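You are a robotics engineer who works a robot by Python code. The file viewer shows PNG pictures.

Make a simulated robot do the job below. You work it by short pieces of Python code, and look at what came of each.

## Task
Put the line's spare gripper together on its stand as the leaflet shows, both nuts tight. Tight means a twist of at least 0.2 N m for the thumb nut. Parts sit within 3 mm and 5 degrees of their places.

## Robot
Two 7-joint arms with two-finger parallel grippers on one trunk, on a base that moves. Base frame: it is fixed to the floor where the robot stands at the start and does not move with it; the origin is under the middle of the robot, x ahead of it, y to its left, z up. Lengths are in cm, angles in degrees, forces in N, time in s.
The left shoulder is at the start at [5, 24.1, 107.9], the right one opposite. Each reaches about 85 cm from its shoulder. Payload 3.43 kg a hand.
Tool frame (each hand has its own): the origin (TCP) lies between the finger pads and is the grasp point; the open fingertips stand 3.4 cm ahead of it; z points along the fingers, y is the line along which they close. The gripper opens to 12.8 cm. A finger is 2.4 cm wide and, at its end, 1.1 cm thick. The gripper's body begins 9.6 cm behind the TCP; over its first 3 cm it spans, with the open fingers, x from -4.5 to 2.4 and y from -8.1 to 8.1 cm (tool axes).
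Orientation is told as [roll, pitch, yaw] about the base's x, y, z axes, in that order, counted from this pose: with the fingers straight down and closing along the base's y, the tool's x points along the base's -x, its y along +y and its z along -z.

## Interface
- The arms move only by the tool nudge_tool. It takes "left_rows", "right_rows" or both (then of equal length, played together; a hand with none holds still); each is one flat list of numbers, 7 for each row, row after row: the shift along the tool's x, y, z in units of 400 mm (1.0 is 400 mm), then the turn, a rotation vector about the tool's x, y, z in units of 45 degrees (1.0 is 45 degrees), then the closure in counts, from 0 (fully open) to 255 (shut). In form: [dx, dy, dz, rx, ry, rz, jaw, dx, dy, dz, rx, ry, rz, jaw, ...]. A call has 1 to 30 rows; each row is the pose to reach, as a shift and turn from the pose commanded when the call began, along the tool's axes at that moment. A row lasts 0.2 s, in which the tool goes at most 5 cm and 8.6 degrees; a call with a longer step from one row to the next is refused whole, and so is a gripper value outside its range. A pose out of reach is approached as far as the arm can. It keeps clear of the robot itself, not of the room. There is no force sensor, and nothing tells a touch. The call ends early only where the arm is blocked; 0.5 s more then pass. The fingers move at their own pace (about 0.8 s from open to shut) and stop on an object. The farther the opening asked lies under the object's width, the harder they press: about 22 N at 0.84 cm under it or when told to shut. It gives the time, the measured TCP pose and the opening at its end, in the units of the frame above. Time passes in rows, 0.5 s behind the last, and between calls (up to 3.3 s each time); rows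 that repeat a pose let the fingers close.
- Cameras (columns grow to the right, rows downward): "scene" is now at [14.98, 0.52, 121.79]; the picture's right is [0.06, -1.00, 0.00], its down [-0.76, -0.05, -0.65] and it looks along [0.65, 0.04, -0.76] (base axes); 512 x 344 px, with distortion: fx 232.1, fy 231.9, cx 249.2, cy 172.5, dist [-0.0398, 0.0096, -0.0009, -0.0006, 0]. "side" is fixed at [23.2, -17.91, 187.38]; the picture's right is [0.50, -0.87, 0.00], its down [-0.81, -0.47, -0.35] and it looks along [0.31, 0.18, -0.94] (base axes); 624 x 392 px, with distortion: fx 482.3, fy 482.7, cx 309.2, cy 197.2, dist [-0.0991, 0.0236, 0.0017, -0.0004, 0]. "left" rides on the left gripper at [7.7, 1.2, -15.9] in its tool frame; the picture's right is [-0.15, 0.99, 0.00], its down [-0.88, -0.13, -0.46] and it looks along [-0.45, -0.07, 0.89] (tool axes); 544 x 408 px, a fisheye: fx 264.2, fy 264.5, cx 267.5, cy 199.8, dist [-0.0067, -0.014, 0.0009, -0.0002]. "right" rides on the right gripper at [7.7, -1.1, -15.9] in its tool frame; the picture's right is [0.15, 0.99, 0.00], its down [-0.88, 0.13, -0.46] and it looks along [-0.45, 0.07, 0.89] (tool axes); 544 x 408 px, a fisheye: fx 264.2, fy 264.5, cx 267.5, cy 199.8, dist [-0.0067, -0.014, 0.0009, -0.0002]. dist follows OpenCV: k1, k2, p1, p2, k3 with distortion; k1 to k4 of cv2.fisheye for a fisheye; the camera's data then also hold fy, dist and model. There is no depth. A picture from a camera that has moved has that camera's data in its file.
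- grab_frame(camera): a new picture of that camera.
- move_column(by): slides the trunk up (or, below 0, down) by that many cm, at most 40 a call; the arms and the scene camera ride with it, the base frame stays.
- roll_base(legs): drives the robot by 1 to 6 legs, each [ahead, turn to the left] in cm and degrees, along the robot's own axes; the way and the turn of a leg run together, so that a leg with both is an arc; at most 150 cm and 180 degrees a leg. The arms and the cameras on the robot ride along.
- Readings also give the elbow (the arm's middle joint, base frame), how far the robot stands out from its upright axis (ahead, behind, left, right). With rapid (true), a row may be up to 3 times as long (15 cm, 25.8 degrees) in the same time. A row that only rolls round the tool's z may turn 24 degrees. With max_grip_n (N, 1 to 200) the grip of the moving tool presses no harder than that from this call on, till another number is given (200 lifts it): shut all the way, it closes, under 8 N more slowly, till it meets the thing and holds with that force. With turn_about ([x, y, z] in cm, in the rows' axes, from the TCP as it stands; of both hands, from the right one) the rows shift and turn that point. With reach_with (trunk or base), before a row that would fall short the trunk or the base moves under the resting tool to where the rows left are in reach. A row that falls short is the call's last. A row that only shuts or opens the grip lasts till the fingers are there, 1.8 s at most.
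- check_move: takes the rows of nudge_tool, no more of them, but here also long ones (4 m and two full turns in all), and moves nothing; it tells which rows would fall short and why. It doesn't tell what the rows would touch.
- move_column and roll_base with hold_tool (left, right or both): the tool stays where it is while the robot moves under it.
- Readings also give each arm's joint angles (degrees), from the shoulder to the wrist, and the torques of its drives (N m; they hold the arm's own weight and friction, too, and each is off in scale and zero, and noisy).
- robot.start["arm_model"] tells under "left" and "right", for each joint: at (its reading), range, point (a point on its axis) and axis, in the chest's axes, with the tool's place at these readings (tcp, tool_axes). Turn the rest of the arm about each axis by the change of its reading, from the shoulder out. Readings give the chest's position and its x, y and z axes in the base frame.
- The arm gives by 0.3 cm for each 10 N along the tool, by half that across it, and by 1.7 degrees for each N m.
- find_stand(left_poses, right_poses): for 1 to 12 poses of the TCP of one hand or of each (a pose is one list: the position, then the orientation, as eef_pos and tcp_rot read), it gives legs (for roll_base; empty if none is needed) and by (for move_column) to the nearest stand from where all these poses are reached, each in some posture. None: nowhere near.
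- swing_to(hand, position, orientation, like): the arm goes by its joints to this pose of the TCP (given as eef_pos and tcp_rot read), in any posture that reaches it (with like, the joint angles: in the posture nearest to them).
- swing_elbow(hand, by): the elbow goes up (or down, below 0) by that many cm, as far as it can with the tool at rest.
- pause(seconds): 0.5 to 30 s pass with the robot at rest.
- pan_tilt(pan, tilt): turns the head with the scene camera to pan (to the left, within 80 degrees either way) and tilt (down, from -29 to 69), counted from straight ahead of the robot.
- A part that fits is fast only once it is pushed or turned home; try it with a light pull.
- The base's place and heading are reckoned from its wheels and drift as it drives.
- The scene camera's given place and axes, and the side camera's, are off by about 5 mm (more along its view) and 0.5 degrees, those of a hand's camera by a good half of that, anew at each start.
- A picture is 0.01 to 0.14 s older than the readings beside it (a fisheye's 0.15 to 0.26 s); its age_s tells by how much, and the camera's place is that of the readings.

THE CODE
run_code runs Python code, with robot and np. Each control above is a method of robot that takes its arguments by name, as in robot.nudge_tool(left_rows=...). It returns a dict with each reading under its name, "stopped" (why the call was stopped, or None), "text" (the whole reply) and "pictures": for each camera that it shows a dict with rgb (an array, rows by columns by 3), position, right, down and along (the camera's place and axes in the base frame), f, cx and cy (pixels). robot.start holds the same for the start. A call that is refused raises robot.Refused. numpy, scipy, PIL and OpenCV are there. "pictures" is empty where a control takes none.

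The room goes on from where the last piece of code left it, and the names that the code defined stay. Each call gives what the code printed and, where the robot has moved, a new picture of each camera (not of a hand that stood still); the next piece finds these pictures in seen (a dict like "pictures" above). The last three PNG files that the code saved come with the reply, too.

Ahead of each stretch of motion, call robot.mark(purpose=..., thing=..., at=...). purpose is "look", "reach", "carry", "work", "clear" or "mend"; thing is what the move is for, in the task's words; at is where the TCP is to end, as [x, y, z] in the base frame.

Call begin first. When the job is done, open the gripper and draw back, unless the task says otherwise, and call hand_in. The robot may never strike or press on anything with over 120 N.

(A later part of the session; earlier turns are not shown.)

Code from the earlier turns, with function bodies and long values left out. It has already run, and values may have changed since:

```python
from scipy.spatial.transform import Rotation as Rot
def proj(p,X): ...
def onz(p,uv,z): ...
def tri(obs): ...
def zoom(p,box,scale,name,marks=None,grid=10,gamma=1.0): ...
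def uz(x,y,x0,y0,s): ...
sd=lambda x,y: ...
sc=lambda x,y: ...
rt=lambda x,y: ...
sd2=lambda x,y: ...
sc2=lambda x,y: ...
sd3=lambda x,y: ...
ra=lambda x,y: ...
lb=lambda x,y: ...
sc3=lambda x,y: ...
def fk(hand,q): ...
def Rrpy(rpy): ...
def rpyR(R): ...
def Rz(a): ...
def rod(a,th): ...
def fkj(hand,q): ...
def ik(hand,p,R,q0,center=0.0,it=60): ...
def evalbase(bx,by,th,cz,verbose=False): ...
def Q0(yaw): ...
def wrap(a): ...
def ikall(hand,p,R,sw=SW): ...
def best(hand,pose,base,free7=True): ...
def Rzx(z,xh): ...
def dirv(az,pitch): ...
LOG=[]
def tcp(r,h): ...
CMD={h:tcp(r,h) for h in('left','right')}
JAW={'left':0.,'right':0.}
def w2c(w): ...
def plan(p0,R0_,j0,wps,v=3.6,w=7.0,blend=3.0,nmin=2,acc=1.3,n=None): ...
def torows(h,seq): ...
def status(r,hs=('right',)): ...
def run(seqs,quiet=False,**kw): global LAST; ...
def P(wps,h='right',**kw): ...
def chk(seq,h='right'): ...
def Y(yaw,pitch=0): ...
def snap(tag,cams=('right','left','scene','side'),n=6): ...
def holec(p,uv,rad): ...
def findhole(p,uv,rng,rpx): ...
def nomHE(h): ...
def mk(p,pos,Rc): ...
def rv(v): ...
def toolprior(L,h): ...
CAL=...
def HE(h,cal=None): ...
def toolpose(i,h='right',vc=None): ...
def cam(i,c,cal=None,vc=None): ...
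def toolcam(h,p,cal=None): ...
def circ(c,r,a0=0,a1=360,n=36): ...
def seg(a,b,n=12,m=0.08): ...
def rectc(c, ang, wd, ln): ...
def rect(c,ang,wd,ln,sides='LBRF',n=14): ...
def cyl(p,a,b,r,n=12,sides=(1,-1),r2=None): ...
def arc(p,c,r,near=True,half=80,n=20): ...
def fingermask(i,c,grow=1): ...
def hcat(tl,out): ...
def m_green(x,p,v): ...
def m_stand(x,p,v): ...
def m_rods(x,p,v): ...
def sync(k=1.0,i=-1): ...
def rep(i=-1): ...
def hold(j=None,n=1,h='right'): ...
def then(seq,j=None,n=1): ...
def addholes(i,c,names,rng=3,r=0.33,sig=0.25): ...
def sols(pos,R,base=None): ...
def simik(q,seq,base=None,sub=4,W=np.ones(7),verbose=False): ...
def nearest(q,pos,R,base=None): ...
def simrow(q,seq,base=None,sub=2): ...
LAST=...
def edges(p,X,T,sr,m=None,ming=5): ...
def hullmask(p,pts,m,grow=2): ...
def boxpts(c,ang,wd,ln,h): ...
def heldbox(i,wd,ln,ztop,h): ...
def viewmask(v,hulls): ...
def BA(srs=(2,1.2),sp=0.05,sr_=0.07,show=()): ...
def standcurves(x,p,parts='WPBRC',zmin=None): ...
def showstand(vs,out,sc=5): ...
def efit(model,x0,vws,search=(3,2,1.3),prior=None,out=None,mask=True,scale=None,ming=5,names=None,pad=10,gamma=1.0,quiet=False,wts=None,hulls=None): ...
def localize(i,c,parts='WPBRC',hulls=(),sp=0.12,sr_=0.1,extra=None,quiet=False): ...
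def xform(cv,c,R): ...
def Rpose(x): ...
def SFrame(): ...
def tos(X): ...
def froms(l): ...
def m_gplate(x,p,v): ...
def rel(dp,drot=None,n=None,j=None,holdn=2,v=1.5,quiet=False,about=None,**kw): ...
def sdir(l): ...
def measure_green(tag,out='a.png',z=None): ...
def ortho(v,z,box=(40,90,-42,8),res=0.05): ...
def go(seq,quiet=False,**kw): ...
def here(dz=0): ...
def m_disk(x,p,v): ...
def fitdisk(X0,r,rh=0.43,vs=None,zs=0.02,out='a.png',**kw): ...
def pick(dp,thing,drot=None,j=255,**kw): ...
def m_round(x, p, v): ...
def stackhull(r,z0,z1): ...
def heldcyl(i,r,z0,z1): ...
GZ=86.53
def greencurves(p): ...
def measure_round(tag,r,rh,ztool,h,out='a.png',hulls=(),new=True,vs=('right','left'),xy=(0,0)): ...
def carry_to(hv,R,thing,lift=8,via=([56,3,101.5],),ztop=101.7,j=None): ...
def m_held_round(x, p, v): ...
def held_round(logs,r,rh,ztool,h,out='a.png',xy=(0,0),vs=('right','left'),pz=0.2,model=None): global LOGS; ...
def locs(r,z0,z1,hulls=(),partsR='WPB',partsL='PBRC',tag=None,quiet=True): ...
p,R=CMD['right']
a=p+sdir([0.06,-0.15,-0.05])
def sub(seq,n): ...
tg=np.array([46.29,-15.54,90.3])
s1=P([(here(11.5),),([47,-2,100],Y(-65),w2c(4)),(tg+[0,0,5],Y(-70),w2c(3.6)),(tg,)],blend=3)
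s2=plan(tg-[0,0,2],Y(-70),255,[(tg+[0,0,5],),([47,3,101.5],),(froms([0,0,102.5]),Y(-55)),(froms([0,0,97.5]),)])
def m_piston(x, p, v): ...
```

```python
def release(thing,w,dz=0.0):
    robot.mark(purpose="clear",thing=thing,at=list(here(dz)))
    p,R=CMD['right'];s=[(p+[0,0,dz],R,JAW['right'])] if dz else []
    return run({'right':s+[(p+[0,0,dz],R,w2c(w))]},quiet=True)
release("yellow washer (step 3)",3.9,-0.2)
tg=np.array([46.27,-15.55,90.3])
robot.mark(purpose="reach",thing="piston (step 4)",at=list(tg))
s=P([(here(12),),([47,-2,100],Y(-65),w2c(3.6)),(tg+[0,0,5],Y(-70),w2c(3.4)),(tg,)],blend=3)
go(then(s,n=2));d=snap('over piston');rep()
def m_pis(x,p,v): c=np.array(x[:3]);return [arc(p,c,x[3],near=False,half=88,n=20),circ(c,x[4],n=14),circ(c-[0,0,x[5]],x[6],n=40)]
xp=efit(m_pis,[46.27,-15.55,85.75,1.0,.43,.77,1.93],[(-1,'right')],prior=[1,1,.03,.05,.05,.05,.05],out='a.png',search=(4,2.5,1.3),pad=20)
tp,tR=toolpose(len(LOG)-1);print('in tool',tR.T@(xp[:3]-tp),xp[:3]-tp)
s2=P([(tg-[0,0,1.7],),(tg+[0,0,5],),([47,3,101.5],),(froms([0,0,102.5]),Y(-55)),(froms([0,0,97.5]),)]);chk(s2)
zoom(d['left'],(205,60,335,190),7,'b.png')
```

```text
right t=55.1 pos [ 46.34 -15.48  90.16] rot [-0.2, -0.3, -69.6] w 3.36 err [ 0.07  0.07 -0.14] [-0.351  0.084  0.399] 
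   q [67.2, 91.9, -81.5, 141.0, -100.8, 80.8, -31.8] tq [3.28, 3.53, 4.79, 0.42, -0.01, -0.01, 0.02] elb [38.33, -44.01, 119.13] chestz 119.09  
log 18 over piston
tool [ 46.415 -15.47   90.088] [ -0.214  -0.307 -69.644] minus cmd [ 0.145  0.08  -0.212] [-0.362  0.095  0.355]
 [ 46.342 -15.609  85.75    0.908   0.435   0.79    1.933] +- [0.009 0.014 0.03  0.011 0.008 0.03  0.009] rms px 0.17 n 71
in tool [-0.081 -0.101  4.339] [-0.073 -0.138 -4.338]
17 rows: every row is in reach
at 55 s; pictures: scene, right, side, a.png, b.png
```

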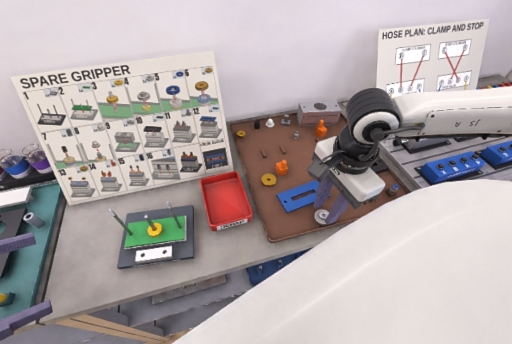

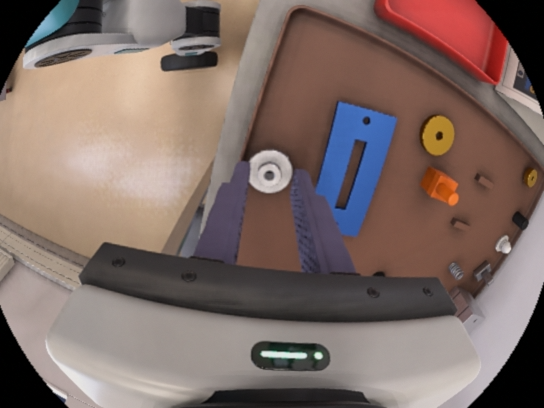

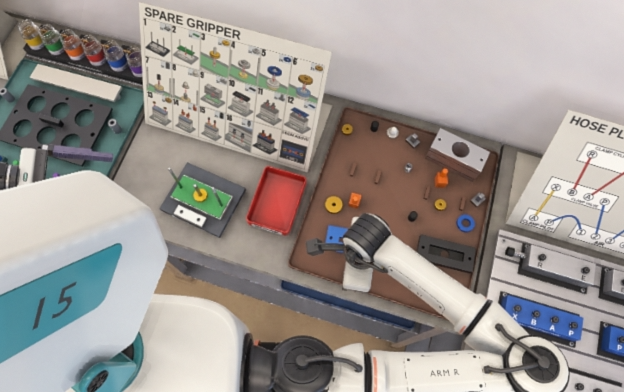

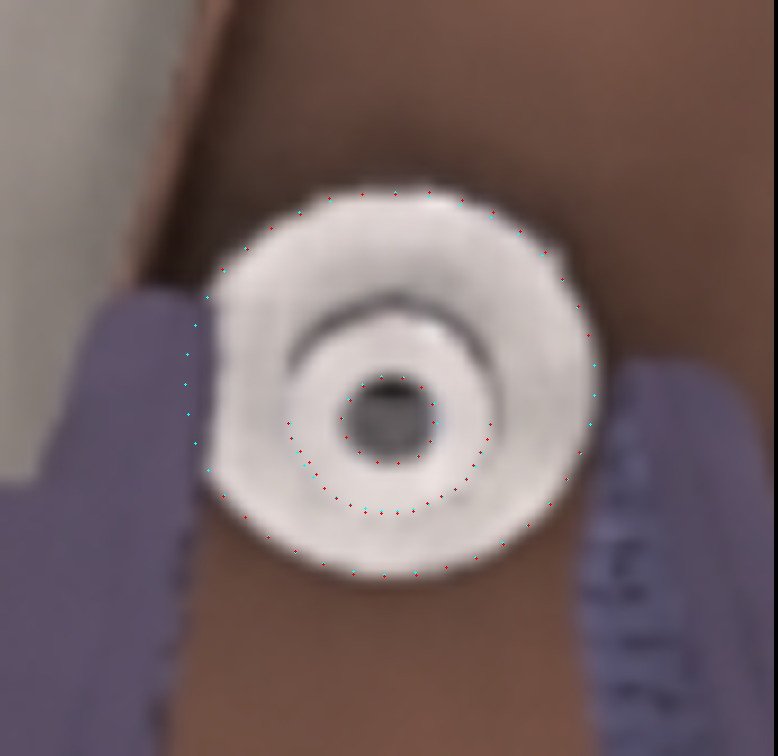

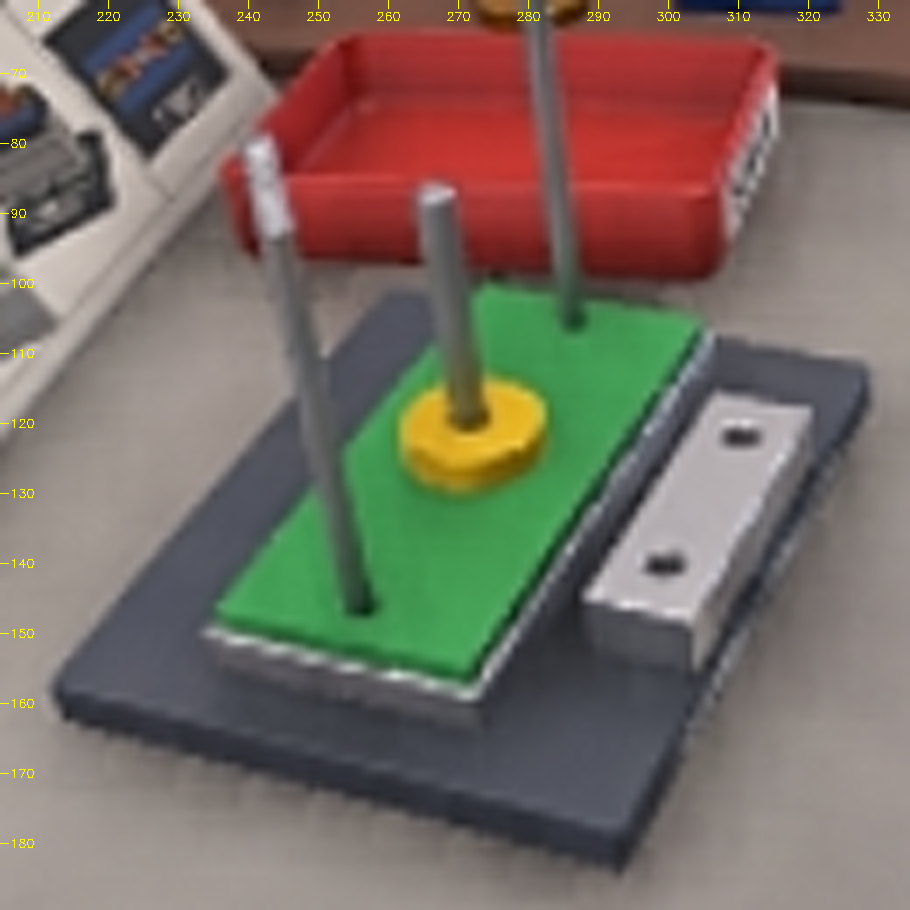

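```python
def resync(dp,dr,at):
    p,R=CMD['right'];Rd=rv(dr);CMD['right']=(at+Rd@(p-at)+dp,Rd@R)
resync(sdir([0.15,-0.13,-0.12]),[-0.22,-0.14,0],froms([0,0,95]));print(CMD['right'][0],rpyR(CMD['right'][1]))
p,R=CMD['right'];dr=np.degrees(Rot.from_matrix(Y(-70)@R.T).as_rotvec())
pick(np.array([-0.073,-0.138,-1.62]),"piston (step 4)",drot=dr)
d=snap('piston gripped',cams=('right',))
xp=efit(m_pis,[46.3,-15.6,85.75,0.91,.435,.79,1.93],[(-1,'right')],prior=[1,1,.03,.05,.05,.05,.05],out='b.png',search=(3,2,1.3),pad=20)
tp,tR=toolpose(len(LOG)-1);ih=tR.T@(xp[:3]-tp);print('in tool',ih)
carry_to(froms([0,0,92.82+0.5+1.55+ih[2]]),Y(-55),"piston (step 4)",lift=6,via=([47,3,101.8],),ztop=102.3)
locs(2.0,ih[2],ih[2]+1.55,tag='piston over rod',hulls=[stackhull(1.5,86.5,87.2)])
def m_held_pis(x,p,v):
    tp,tR=toolpose(v[0]);k=LOGS.index(v[0]);c=tp+tR@x[:3]+x[6+3*k:9+3*k]
    return [circ(c,x[4],n=16),arc(p,c,0.91,near=False,half=80,n=12),arc(p,c-[0,0,0.79],x[3],near=False,half=88,n=28),arc(p,c-[0,0,x[5]],x[3],near=True,half=85,n=28)]
c,x=held_round([-1],1.93,0.435,ih[2],1.55,xy=ih[:2],model=m_held_pis)
```

```text
[ 46.442 -15.685  90.328] [  0.056  -0.255 -70.   ]
right t=56.6 pos [ 46.29 -15.77  88.78] rot [-0.1, 0.1, -69.6] w 1.86 err [-0.079  0.053  0.072] [0.059 0.128 0.4  ] 
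   q [65.2, 92.4, -83.1, 140.5, -103.3, 77.9, -32.3] tq [2.48, 2.79, 3.86, 0.15, -0.19, -0.61, 0.05] elb [38.36, -43.87, 119.1] chestz 119.09  
log 19 piston gripped
 [ 46.281 -15.659  85.751   0.897   0.452   0.819   1.939] +- [0.012 0.015 0.03  0.018 0.008 0.036 0.011] rms px 0.18 n 48
in tool [0.073 0.011 2.964]
right t=60.7 pos [44.97 22.38 97.9 ] rot [-0.3, 0.1, -55.1] w 1.86 err [0.039 0.206 0.066] [-0.09   0.303 -0.1  ] 
   q [89.1, 12.6, -84.9, 91.9, -90.4, 94.9, -17.3] tq [11.14, -0.76, 6.67, -0.47, -0.01, -0.04, -0.01] elb [52.18, -6.65, 118.89] chestz 119.23  
log 20 piston over rod
tool in stand frame [ 0.002  0.201 98.061] cmd [ 0.     0.    97.834] rpy [ -0.276   0.056 -55.016]
in tool [0.08  0.01  2.964] r,rh,h [1.936 0.443 1.625]
20 stand frame [-0.043  0.27  95.097] shift [-0.  0. -0.] cmd [ 0.     0.    97.834]
at 61 s; pictures: scene, right, side, b.png, a.png
```

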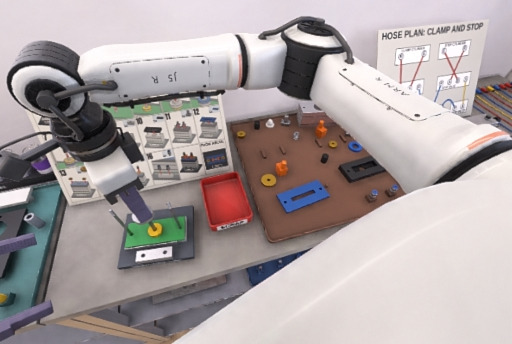

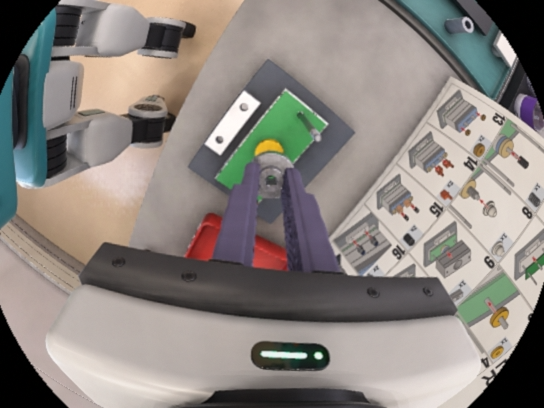

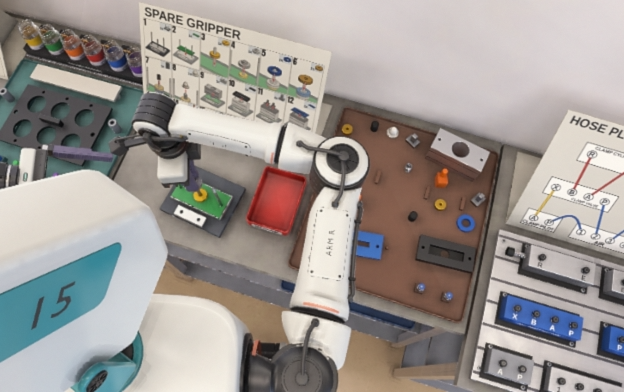

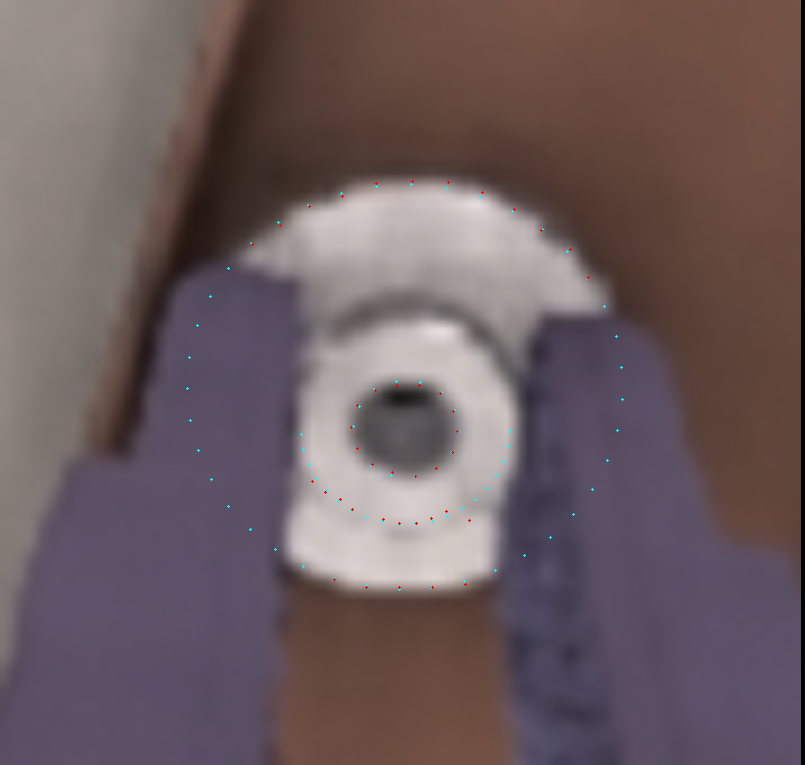

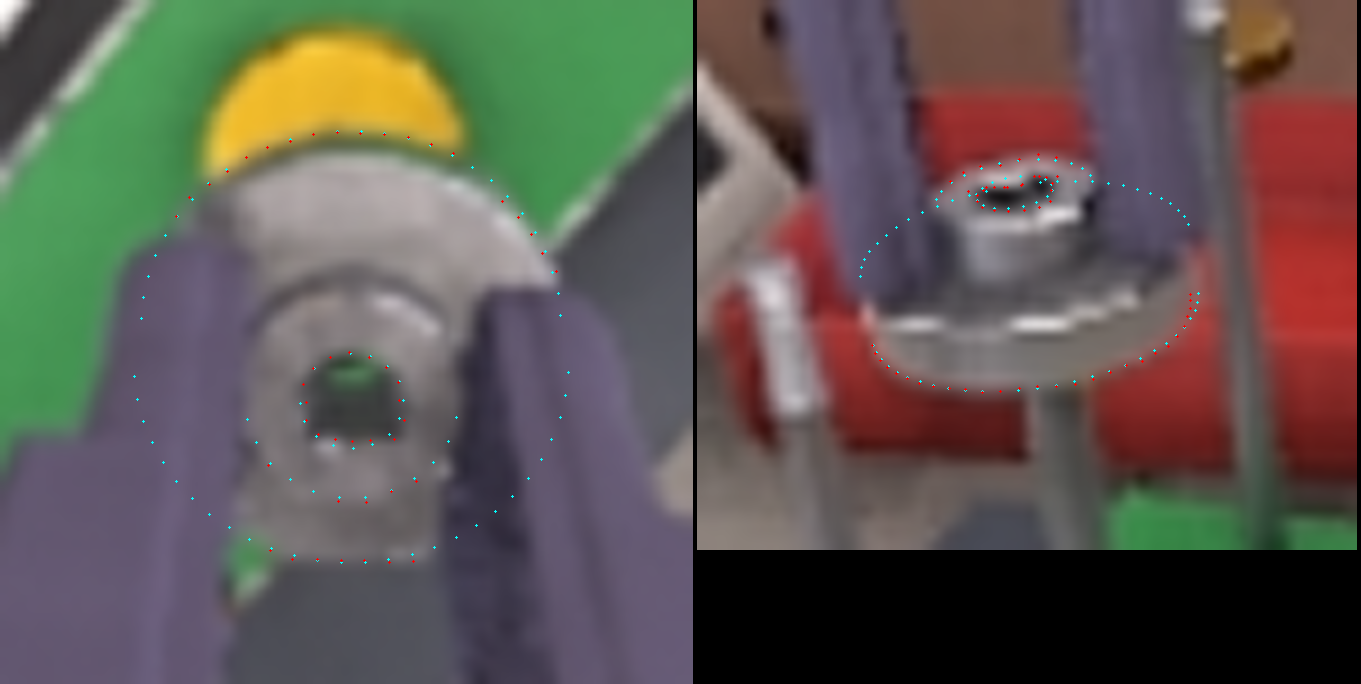

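```python
rel(sdir([0.04,-0.27,-0.42]),n=2)
locs(2.0,2.96,4.6,tag='piston at tip',hulls=[stackhull(1.5,86.5,87.2)])
c,x=held_round([-2,-1],1.93,0.44,2.964,1.6,xy=(0.08,0.01),model=m_held_pis)
```

```text
right t=61.6 pos [44.65 22.03 97.4 ] rot [-0.3, 0.1, -55.1] w 1.86 err [-0.343  0.122 -0.014] [-0.09   0.303 -0.1  ] 
   q [88.6, 13.1, -85.3, 92.6, -90.8, 94.5, -17.0] tq [11.3, 0.04, 6.73, 0.1, 0.0, -0.08, 0.03] elb [52.32, -6.8, 118.69] chestz 119.23  
log 21 piston at tip
tool in stand frame [-0.005 -0.043 97.587] cmd [ 0.04  -0.27  97.414] rpy [ -0.32    0.072 -54.977]
in tool [0.084 0.008 2.955] r,rh,h [1.934 0.442 1.642]
20 stand frame [-0.045  0.271 95.107] shift [ 0.002 -0.002  0.   ] cmd [ 0.     0.    97.834]
21 stand frame [-0.058  0.03  94.633] shift [-0.002  0.002  0.   ] cmd [ 0.04  -0.27  97.414]
at 62 s; pictures: scene, right, side, a.png
```

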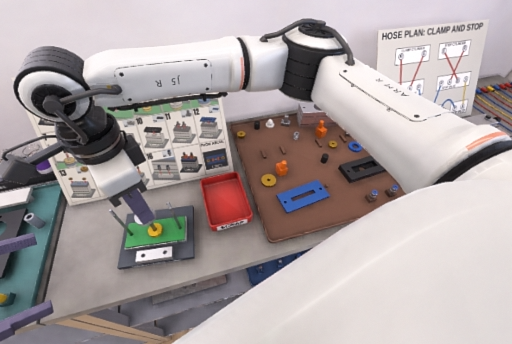

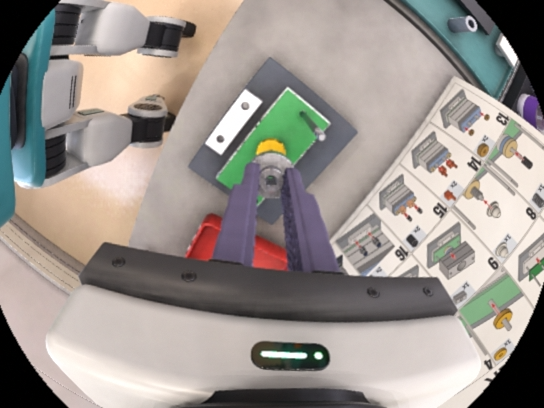

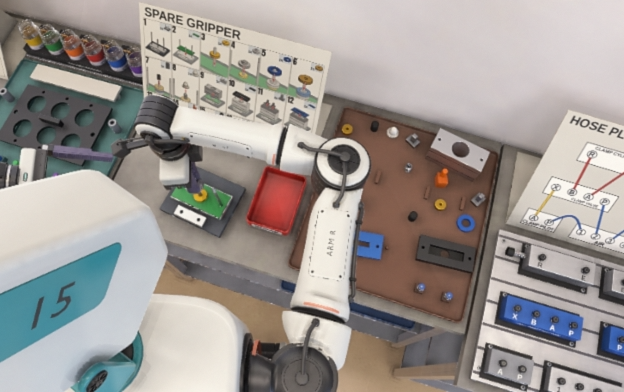

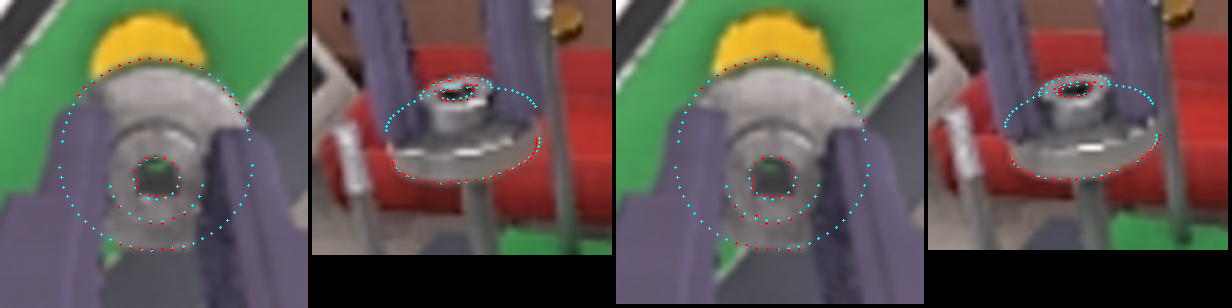

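```python
def down(dz,dxy=(0,0),step=0.3,holdn=2,quiet=False):
    p,R=CMD['right'];a=p+sdir([dxy[0],dxy[1],0]);n=max(1,int(round(dz/step)))
    s=[(a+[0,0,-dz*(k+1)/n],R,JAW['right']) for k in range(n)]
    return run({'right':then(s,n=holdn)},quiet=quiet)
down(1.0,(0.03,-0.02))
locs(2.0,2.96,4.6,tag='piston on tip',hulls=[stackhull(1.5,86.5,87.2)])
c,x=held_round([-1],1.93,0.44,2.955,1.62,xy=(0.084,0.01),model=m_held_pis)
if c[2]<93.8 and abs(x[2]-2.955)<0.1:
    dz=c[2]-(87.2+1.6)-0.05
    robot.mark(purpose="carry",thing="piston (step 4)",at=list(here(-dz)))
    rel([0,0,-dz],v=1.3)
    locs(2.0,2.96,4.6,tag='piston down',hulls=[stackhull(1.5,86.5,87.2)])
    c,x=held_round([-1],1.93,0.44,2.955,1.62,xy=(0.084,0.01),model=m_held_pis,out='b.png')
```

```text
right t=62.7 pos [44.83 22.13 96.63] rot [-0.2, 0.0, -55.1] w 1.86 err [-0.195  0.24   0.216] [-0.115  0.164 -0.1  ] 
   q [87.9, 13.1, -86.0, 92.8, -91.7, 93.7, -16.9] tq [11.17, -1.34, 6.91, 0.27, 0.39, -0.25, 0.0] elb [52.11, -6.86, 118.11] chestz 119.23  
log 22 piston on tip
tool in stand frame [ 0.02  -0.077 96.598] cmd [ 0.07  -0.29  96.414] rpy [ -0.165  -0.06  -55.063]
in tool [0.061 0.001 2.953] r,rh,h [1.934 0.448 1.63 ]
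22 stand frame [-0.016 -0.031 93.645] shift [-0. -0.  0.] cmd [ 0.07  -0.29  96.414]
right t=64.2 pos [44.87 21.98 92.04] rot [-0.1, 0.2, -55.1] w 1.86 err [-0.155  0.09   0.421] [ 0.107  0.197 -0.1  ] 
   q [83.7, 13.5, -89.1, 92.6, -95.9, 89.5, -17.4] tq [9.32, -0.83, 4.2, 0.65, 0.24, 0.29, 0.05] elb [52.08, -6.98, 115.98] chestz 119.24  
log 23 piston down
tool in stand frame [ 0.023 -0.119 92.088] cmd [ 0.07  -0.29  91.619] rpy [ -0.022   0.2   -54.962]
in tool [-0.09   0.064  3.206] r,rh,h [1.875 0.491 1.541]
23 stand frame [ 0.12  -0.155 88.877] shift [ 0.003  0.001 -0.005] cmd [ 0.07  -0.29  91.619]
at 64 s; pictures: scene, right, side, a.png, b.png
```

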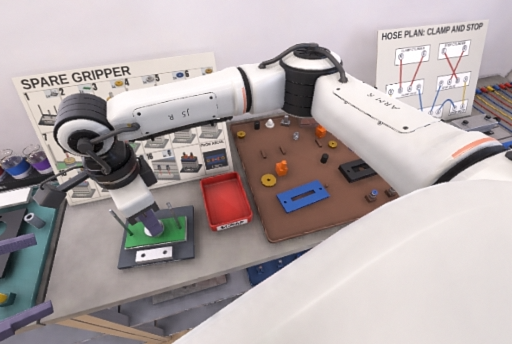

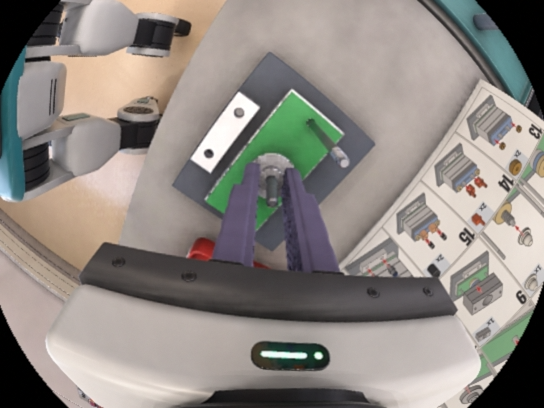

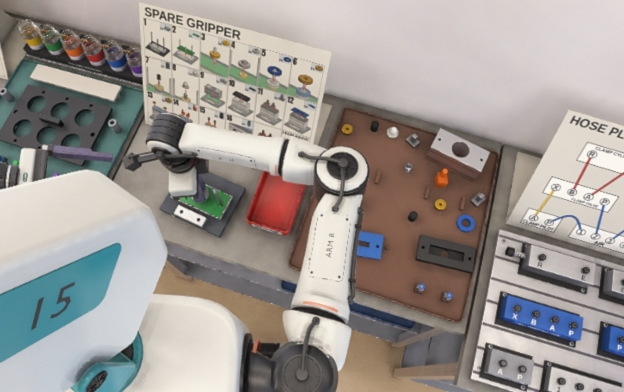

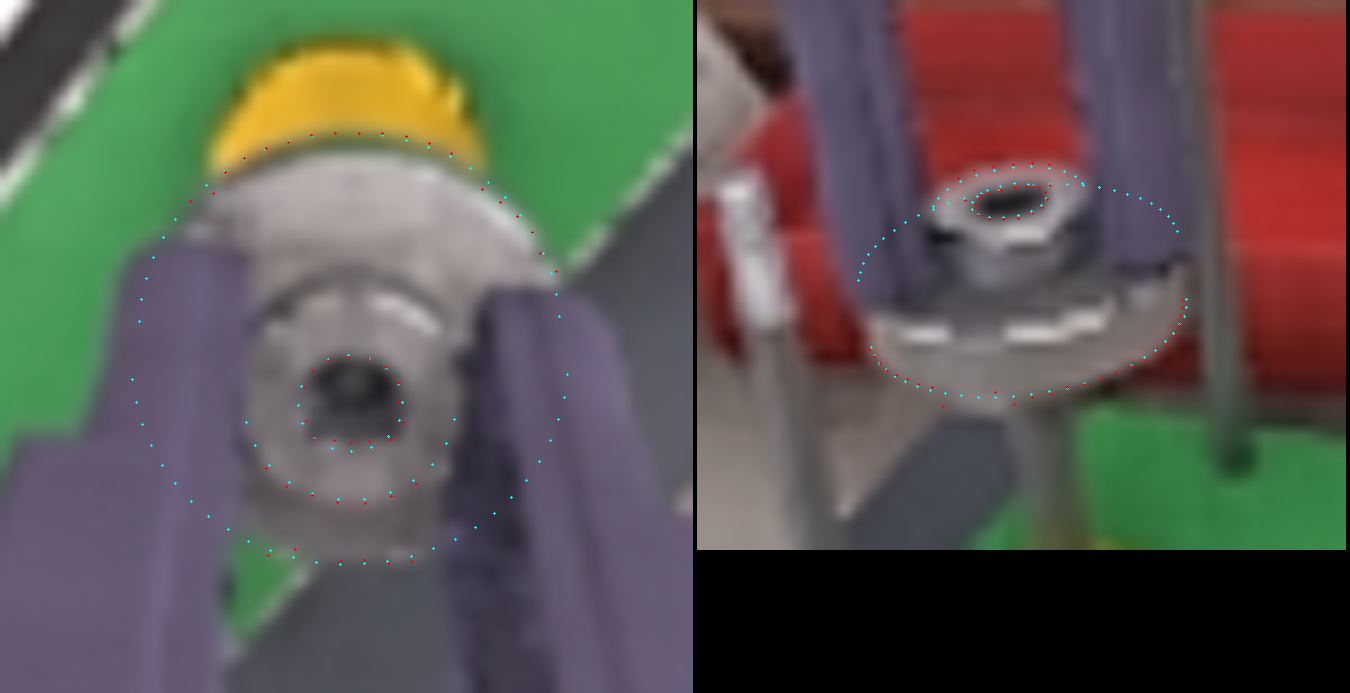

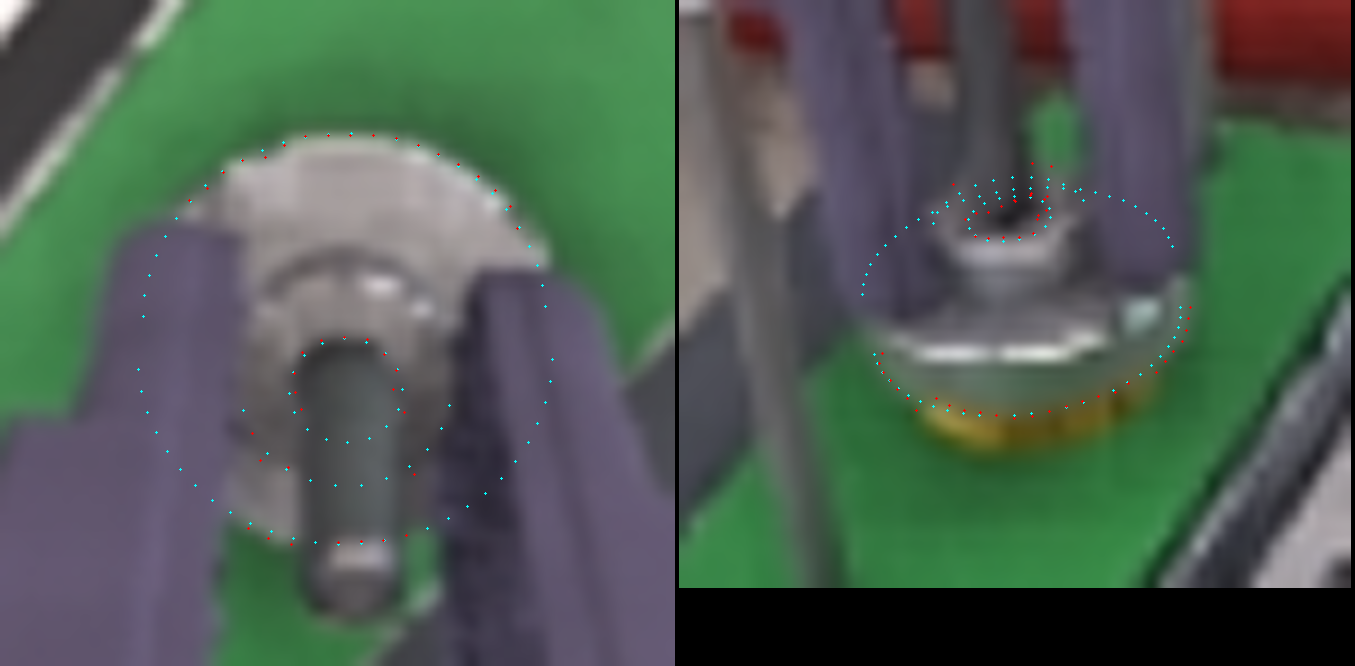

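```python
release("piston (step 4)",3.2,0.15)
def m_ring(x,p,v): return [circ(x[:3],x[3],n=30),circ(x[:3],x[4],n=20)]
xr=efit(m_ring,[69.2,-32.35,84.9,1.95,1.08],[(0,'side'),(2,'scene'),(0,'scene')],prior=[.5,.5,.3,.1,.1],out='c.png',search=(2,1.3))
tg=np.array([xr[0],xr[1],89.6])
robot.mark(purpose="reach",thing="blue ring (step 5)",at=list(tg))
s=P([(here(10),),([55,0,100.5],Y(-72),w2c(4.5)),(tg+[0,0,7],Y(-98),w2c(5.1)),(tg,)],blend=3)
s2=plan(tg-[0,0,2],Y(-98),255,[(tg+[0,0,6],),([56,3,101.5],),(froms([0,0,102.5]),Y(-55)),(froms([0,0,97.5]),)])
c_=chk(sub(s,15)+sub(s2,15))
if 'every' in c_['text']:
    go(then(s,n=2));d=snap('over ring');rep()
    x=fitdisk(xr[:3],xr[3],xr[4])
    localize(-1,'left','PBRC',[stackhull(2,86.5,89)])
    def m_pw(x,p,v):
        c=froms(x[:3]);return [arc(p,c,0.93,near=False,half=80,n=14),arc(p,c-[0,0,x[3]],1.93,near=False,half=88,n=28),arc(p,c-[0,0,x[4]],1.93,near=True,half=85,n=28),arc(p,froms([0,0,x[5]]),1.5,near=True,half=60,n=16)]
    efit(m_pw,[0,0,88.85,0.8,1.6,86.53],[(-1,'left')],prior=[.05,.05,.3,.05,.05,.1],out='b.png',search=(2,1.3),pad=25)
```

```text
[ 69.169 -32.353  84.819   1.931   1.008] +- [0.023 0.016 0.026 0.011 0.014] rms px 0.15 n 155
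30 rows: every row is in reach
right t=70.4 pos [ 69.14 -32.12  89.72] rot [-0.1, 0.2, -97.8] w 5.08 err [-0.029  0.233  0.12 ] [0.212 0.072 0.2  ] 
   q [70.8, 85.5, -80.2, 80.5, -89.6, 80.4, -58.9] tq [5.62, 4.49, 6.28, -0.15, -0.04, -0.09, 0.02] elb [41.17, -42.01, 118.41] chestz 119.23  
log 24 over ring
tool [ 69.159 -32.054  89.615] [ -0.112   0.264 -97.864] minus cmd [-0.01   0.298  0.015] [0.277 0.075 0.137]
 [ 69.136 -32.427  84.82    1.947   1.053] +- [0.006 0.011 0.02  0.006 0.011] rms px 0.17 n 59
in tool [-0.394  0.038  4.794] minus tcp [-0.023 -0.372 -4.796]
loc (24, 'left') [ 0.008  0.003 -0.008  0.019 -0.027  0.026] n 120 rms 0.17
 [-0.022 -0.013 89.195  0.841  1.668 86.669] +- [0.03  0.047 0.044 0.033 0.034 0.02 ] rms px 0.18 n 81
at 70 s; pictures: scene, right, side, c.png, a.png, b.png
```

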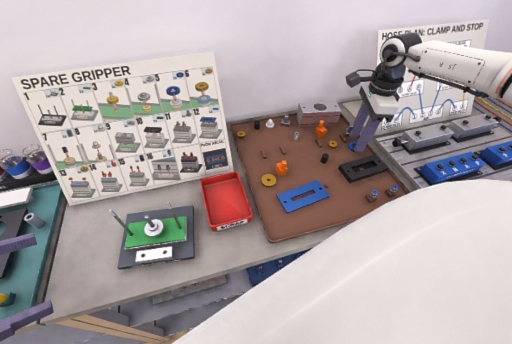

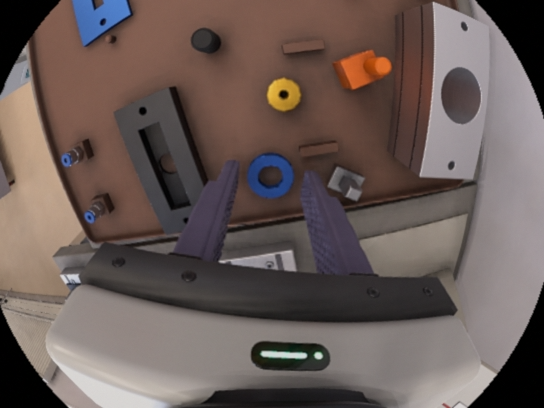

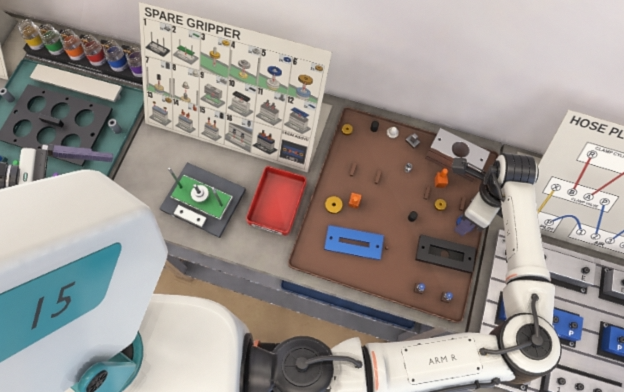

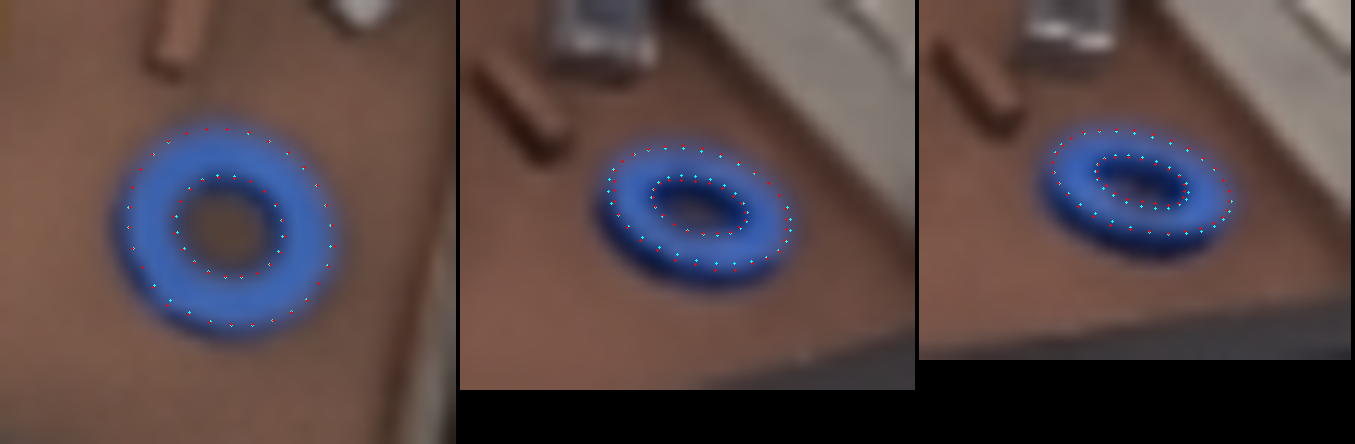

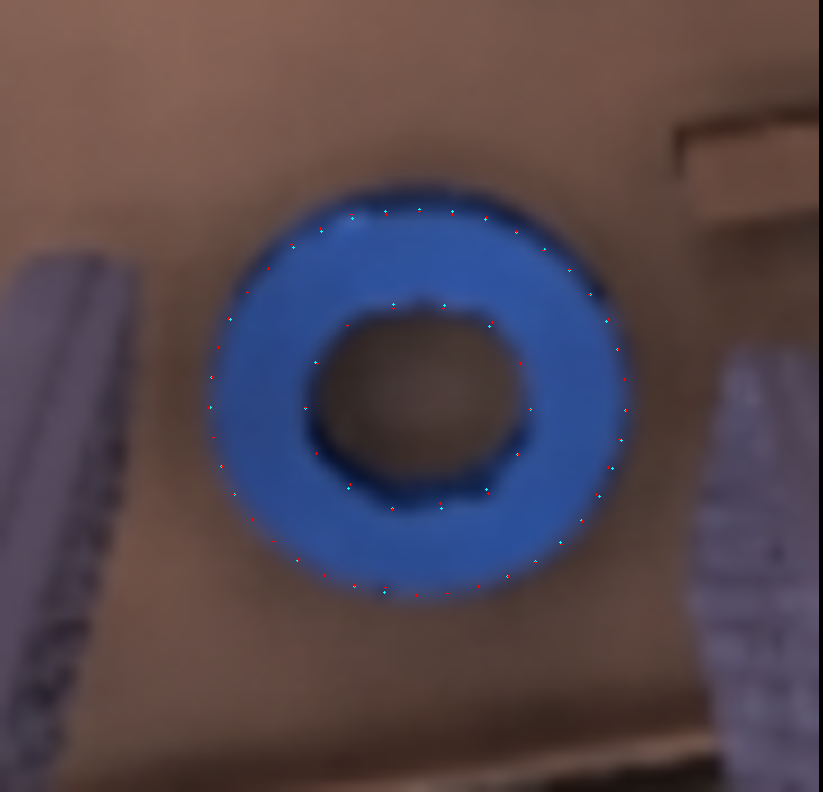

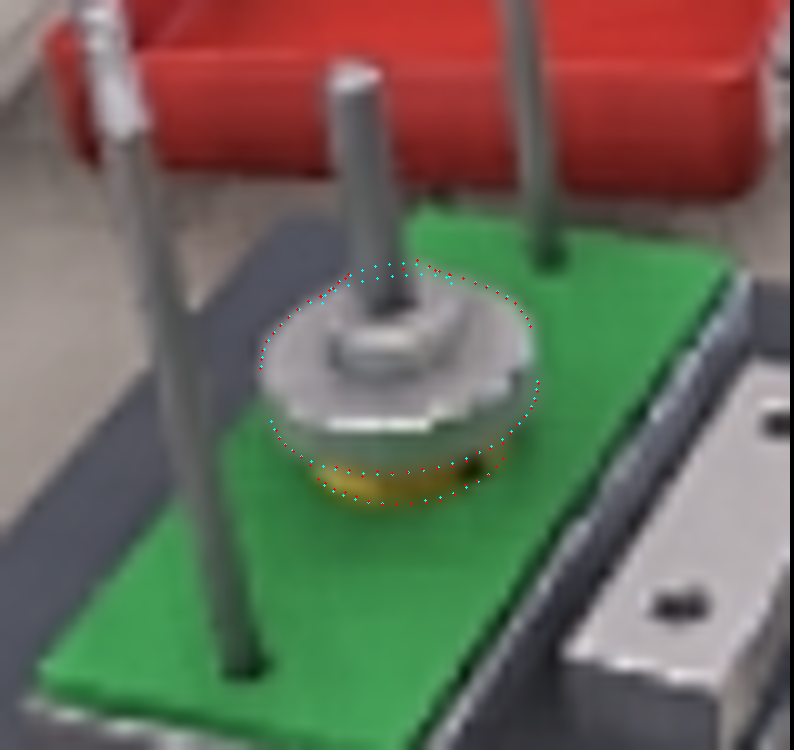

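```python
for i in (11,18,24):
    localize(i,'left','PBRC',[stackhull(2,86.5,89)],quiet=True);localize(i,'scene','PBR',[stackhull(2,86.5,89)],quiet=True)
def m_gseat(x,p,v):
    cv=rect([0,0,0],0,5.58,12.4,sides='BR' if v[1]=='left' else 'LBR',n=20)
    if v[1]=='left': cv+=rect([0,0,-x[6]],0,5.58,12.4,sides='LF',n=20)
    return xform(cv,froms(x[:3]),SFrame()[1]@Rpose(x))
for i in (11,18,24): efit(m_gseat,[0,0,86.6,0,0,0,.42],[(i,'left'),(i,'scene')],prior=[.06,.06,.3,.5,1,1,.05],hulls=[stackhull(2,86.5,89)] if i>11 else None,search=(1.5,1),out='a.png',names='green')
def m_yel(x,p,v):
    c=froms(x[:3]);return [arc(p,c,1.49,near=False,half=88,n=28),arc(p,c-[0,0,x[3]],1.49,near=True,half=85,n=28)]
efit(m_yel,[0,0,87.3,.72],[(18,'left'),(18,'scene')],prior=[.05,.05,.3,.1],search=(2,1.2),out='b.png',names='yellow')
a=zoom(LOG[18]['left'],(250,100,300,145),14,None);b=zoom(LOG[24]['left'],(250,100,300,145),14,None);hcat([a,b],'c.png')
```

```text
green [-0.017  0.003 86.653  0.049  0.151  0.103  0.459] +- [0.016 0.016 0.022 0.199 0.221 0.437 0.039] rms px 0.16 n 103
green [-0.044  0.022 86.638 -0.052  0.159  0.094  0.432] +- [0.016 0.014 0.019 0.189 0.191 0.396 0.032] rms px 0.10 n 86
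green [-0.037  0.016 86.638 -0.047  0.199  0.345  0.453] +- [0.016 0.015 0.021 0.188 0.19  0.41  0.036] rms px 0.10 n 87
yellow [-0.012 -0.002 87.415  0.701] +- [0.014 0.015 0.018 0.023] rms px 0.23 n 99
at 70 s; pictures: a.png, b.png, c.png
```

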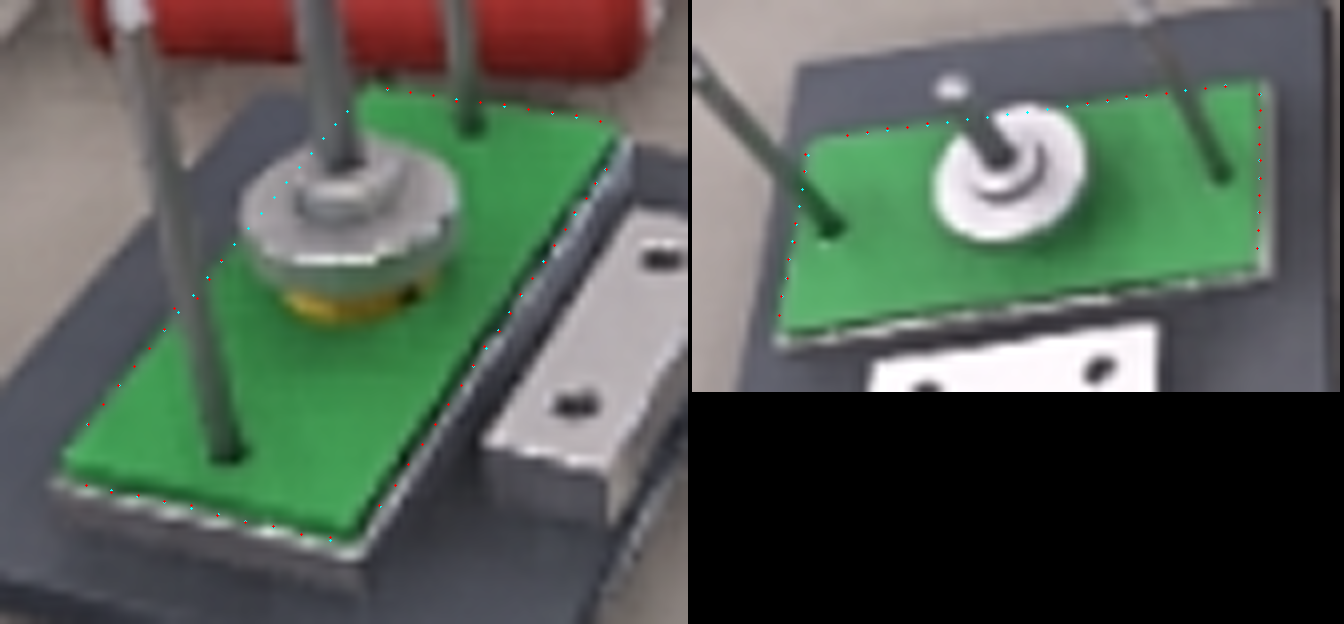

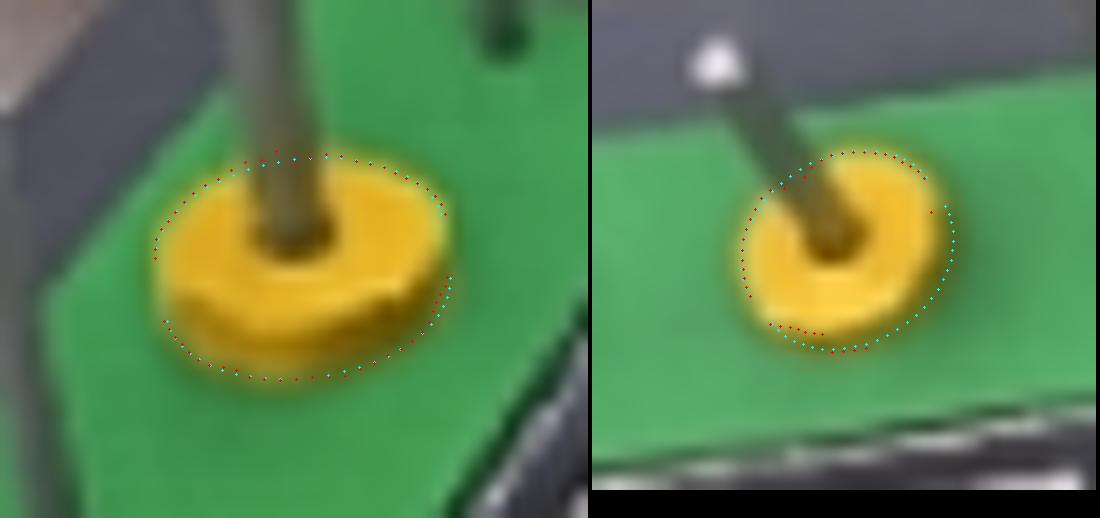

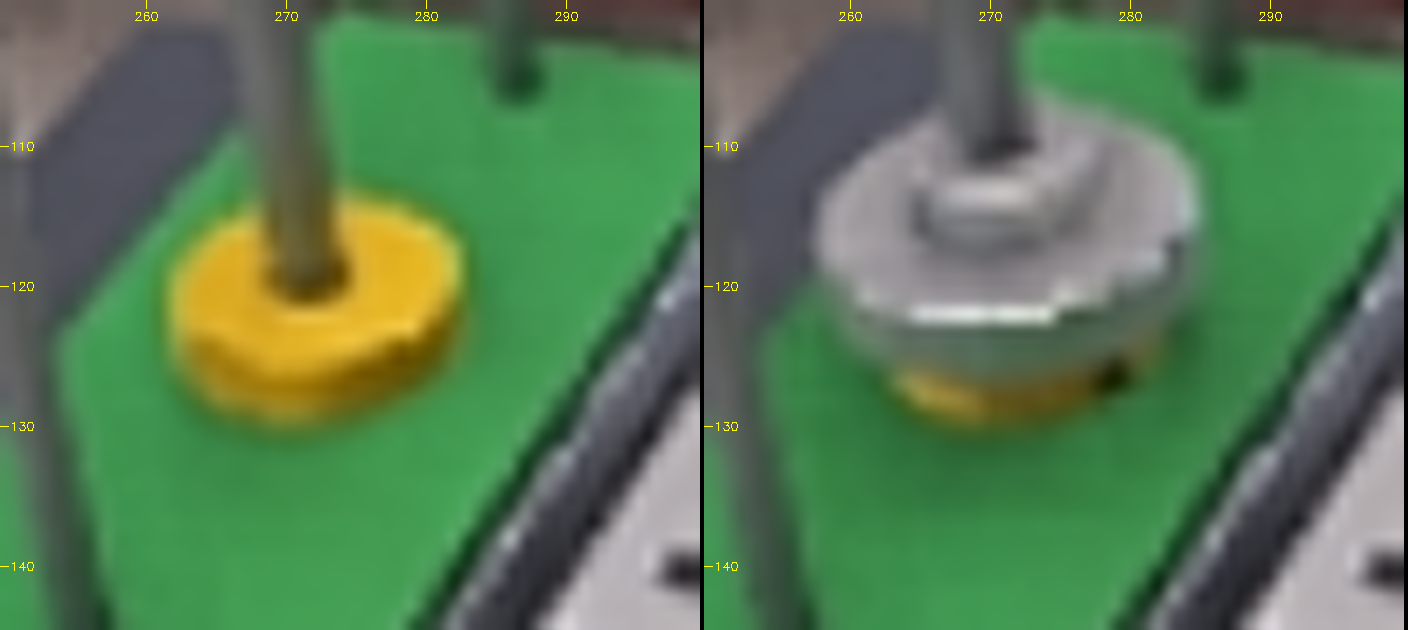

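```python
GZ=86.64
p,R=CMD['right'];pick(np.array([-0.023,-0.372,-1.93]),"blue ring (step 5)",drot=[-0.25,-0.07,0])
d=snap('ring gripped',cams=('right',));x=fitdisk([69.14,-32.4,84.82],1.947,1.05,out='b.png')
tp,tR=toolpose(len(LOG)-1);ih=tR.T@(x[:3]-tp)
off=Y(-55)@[ih[0],ih[1],0]
carry_to(froms([0.03,-0.15,89.1+0.6+0.75+ih[2]])-off,Y(-55),"blue ring (step 5)",lift=8)
SH=[stackhull(2,86.6,89.1)]
locs(2.0,ih[2],ih[2]+0.8,tag='ring over boss',hulls=SH)
c,x=held_round([-1],1.947,1.05,ih[2],0.75,xy=ih[:2])
```

```text
right t=72.3 pos [ 69.2  -32.44  87.87] rot [0.0, 0.0, -98.0] w 3.76 err [0.054 0.285 0.2  ] [ 0.25  0.07 -0.  ] 
   q [68.6, 85.1, -81.3, 79.5, -89.4, 77.3, -59.4] tq [4.85, 3.77, 5.01, -0.26, 0.04, -0.04, 0.06] elb [41.25, -42.14, 117.73] chestz 119.23  
log 25 ring gripped
 [ 69.164 -32.407  84.82    1.959   1.059] +- [0.009 0.011 0.02  0.008 0.009] rms px 0.20 n 47
in tool [0.024 0.012 2.973] minus tcp [ 0.012  0.024 -2.973]
right t=78.1 pos [44.6  22.06 93.45] rot [-0.1, 0.0, -54.9] w 3.76 err [-0.377  0.06   0.027] [-0.057  0.082  0.1  ] 
   q [83.0, 13.2, -85.5, 93.4, -96.6, 93.2, -16.9] tq [11.57, -1.08, 6.97, 0.25, 0.08, 0.11, -0.06] elb [52.12, -7.11, 115.62] chestz 119.15  
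log 26 ring over boss
tool in stand frame [-0.272 -0.128 93.542] cmd [ 0.032 -0.177 93.423] rpy [ -0.058   0.032 -54.842]
in tool [0.063 0.004 2.925] r,rh,h [1.967 1.061 0.667]
26 stand frame [-0.305 -0.072 90.619] shift [-0.001 -0.     0.002] cmd [ 0.032 -0.177 93.423]
at 78 s; pictures: scene, right, side, b.png, a.png
```

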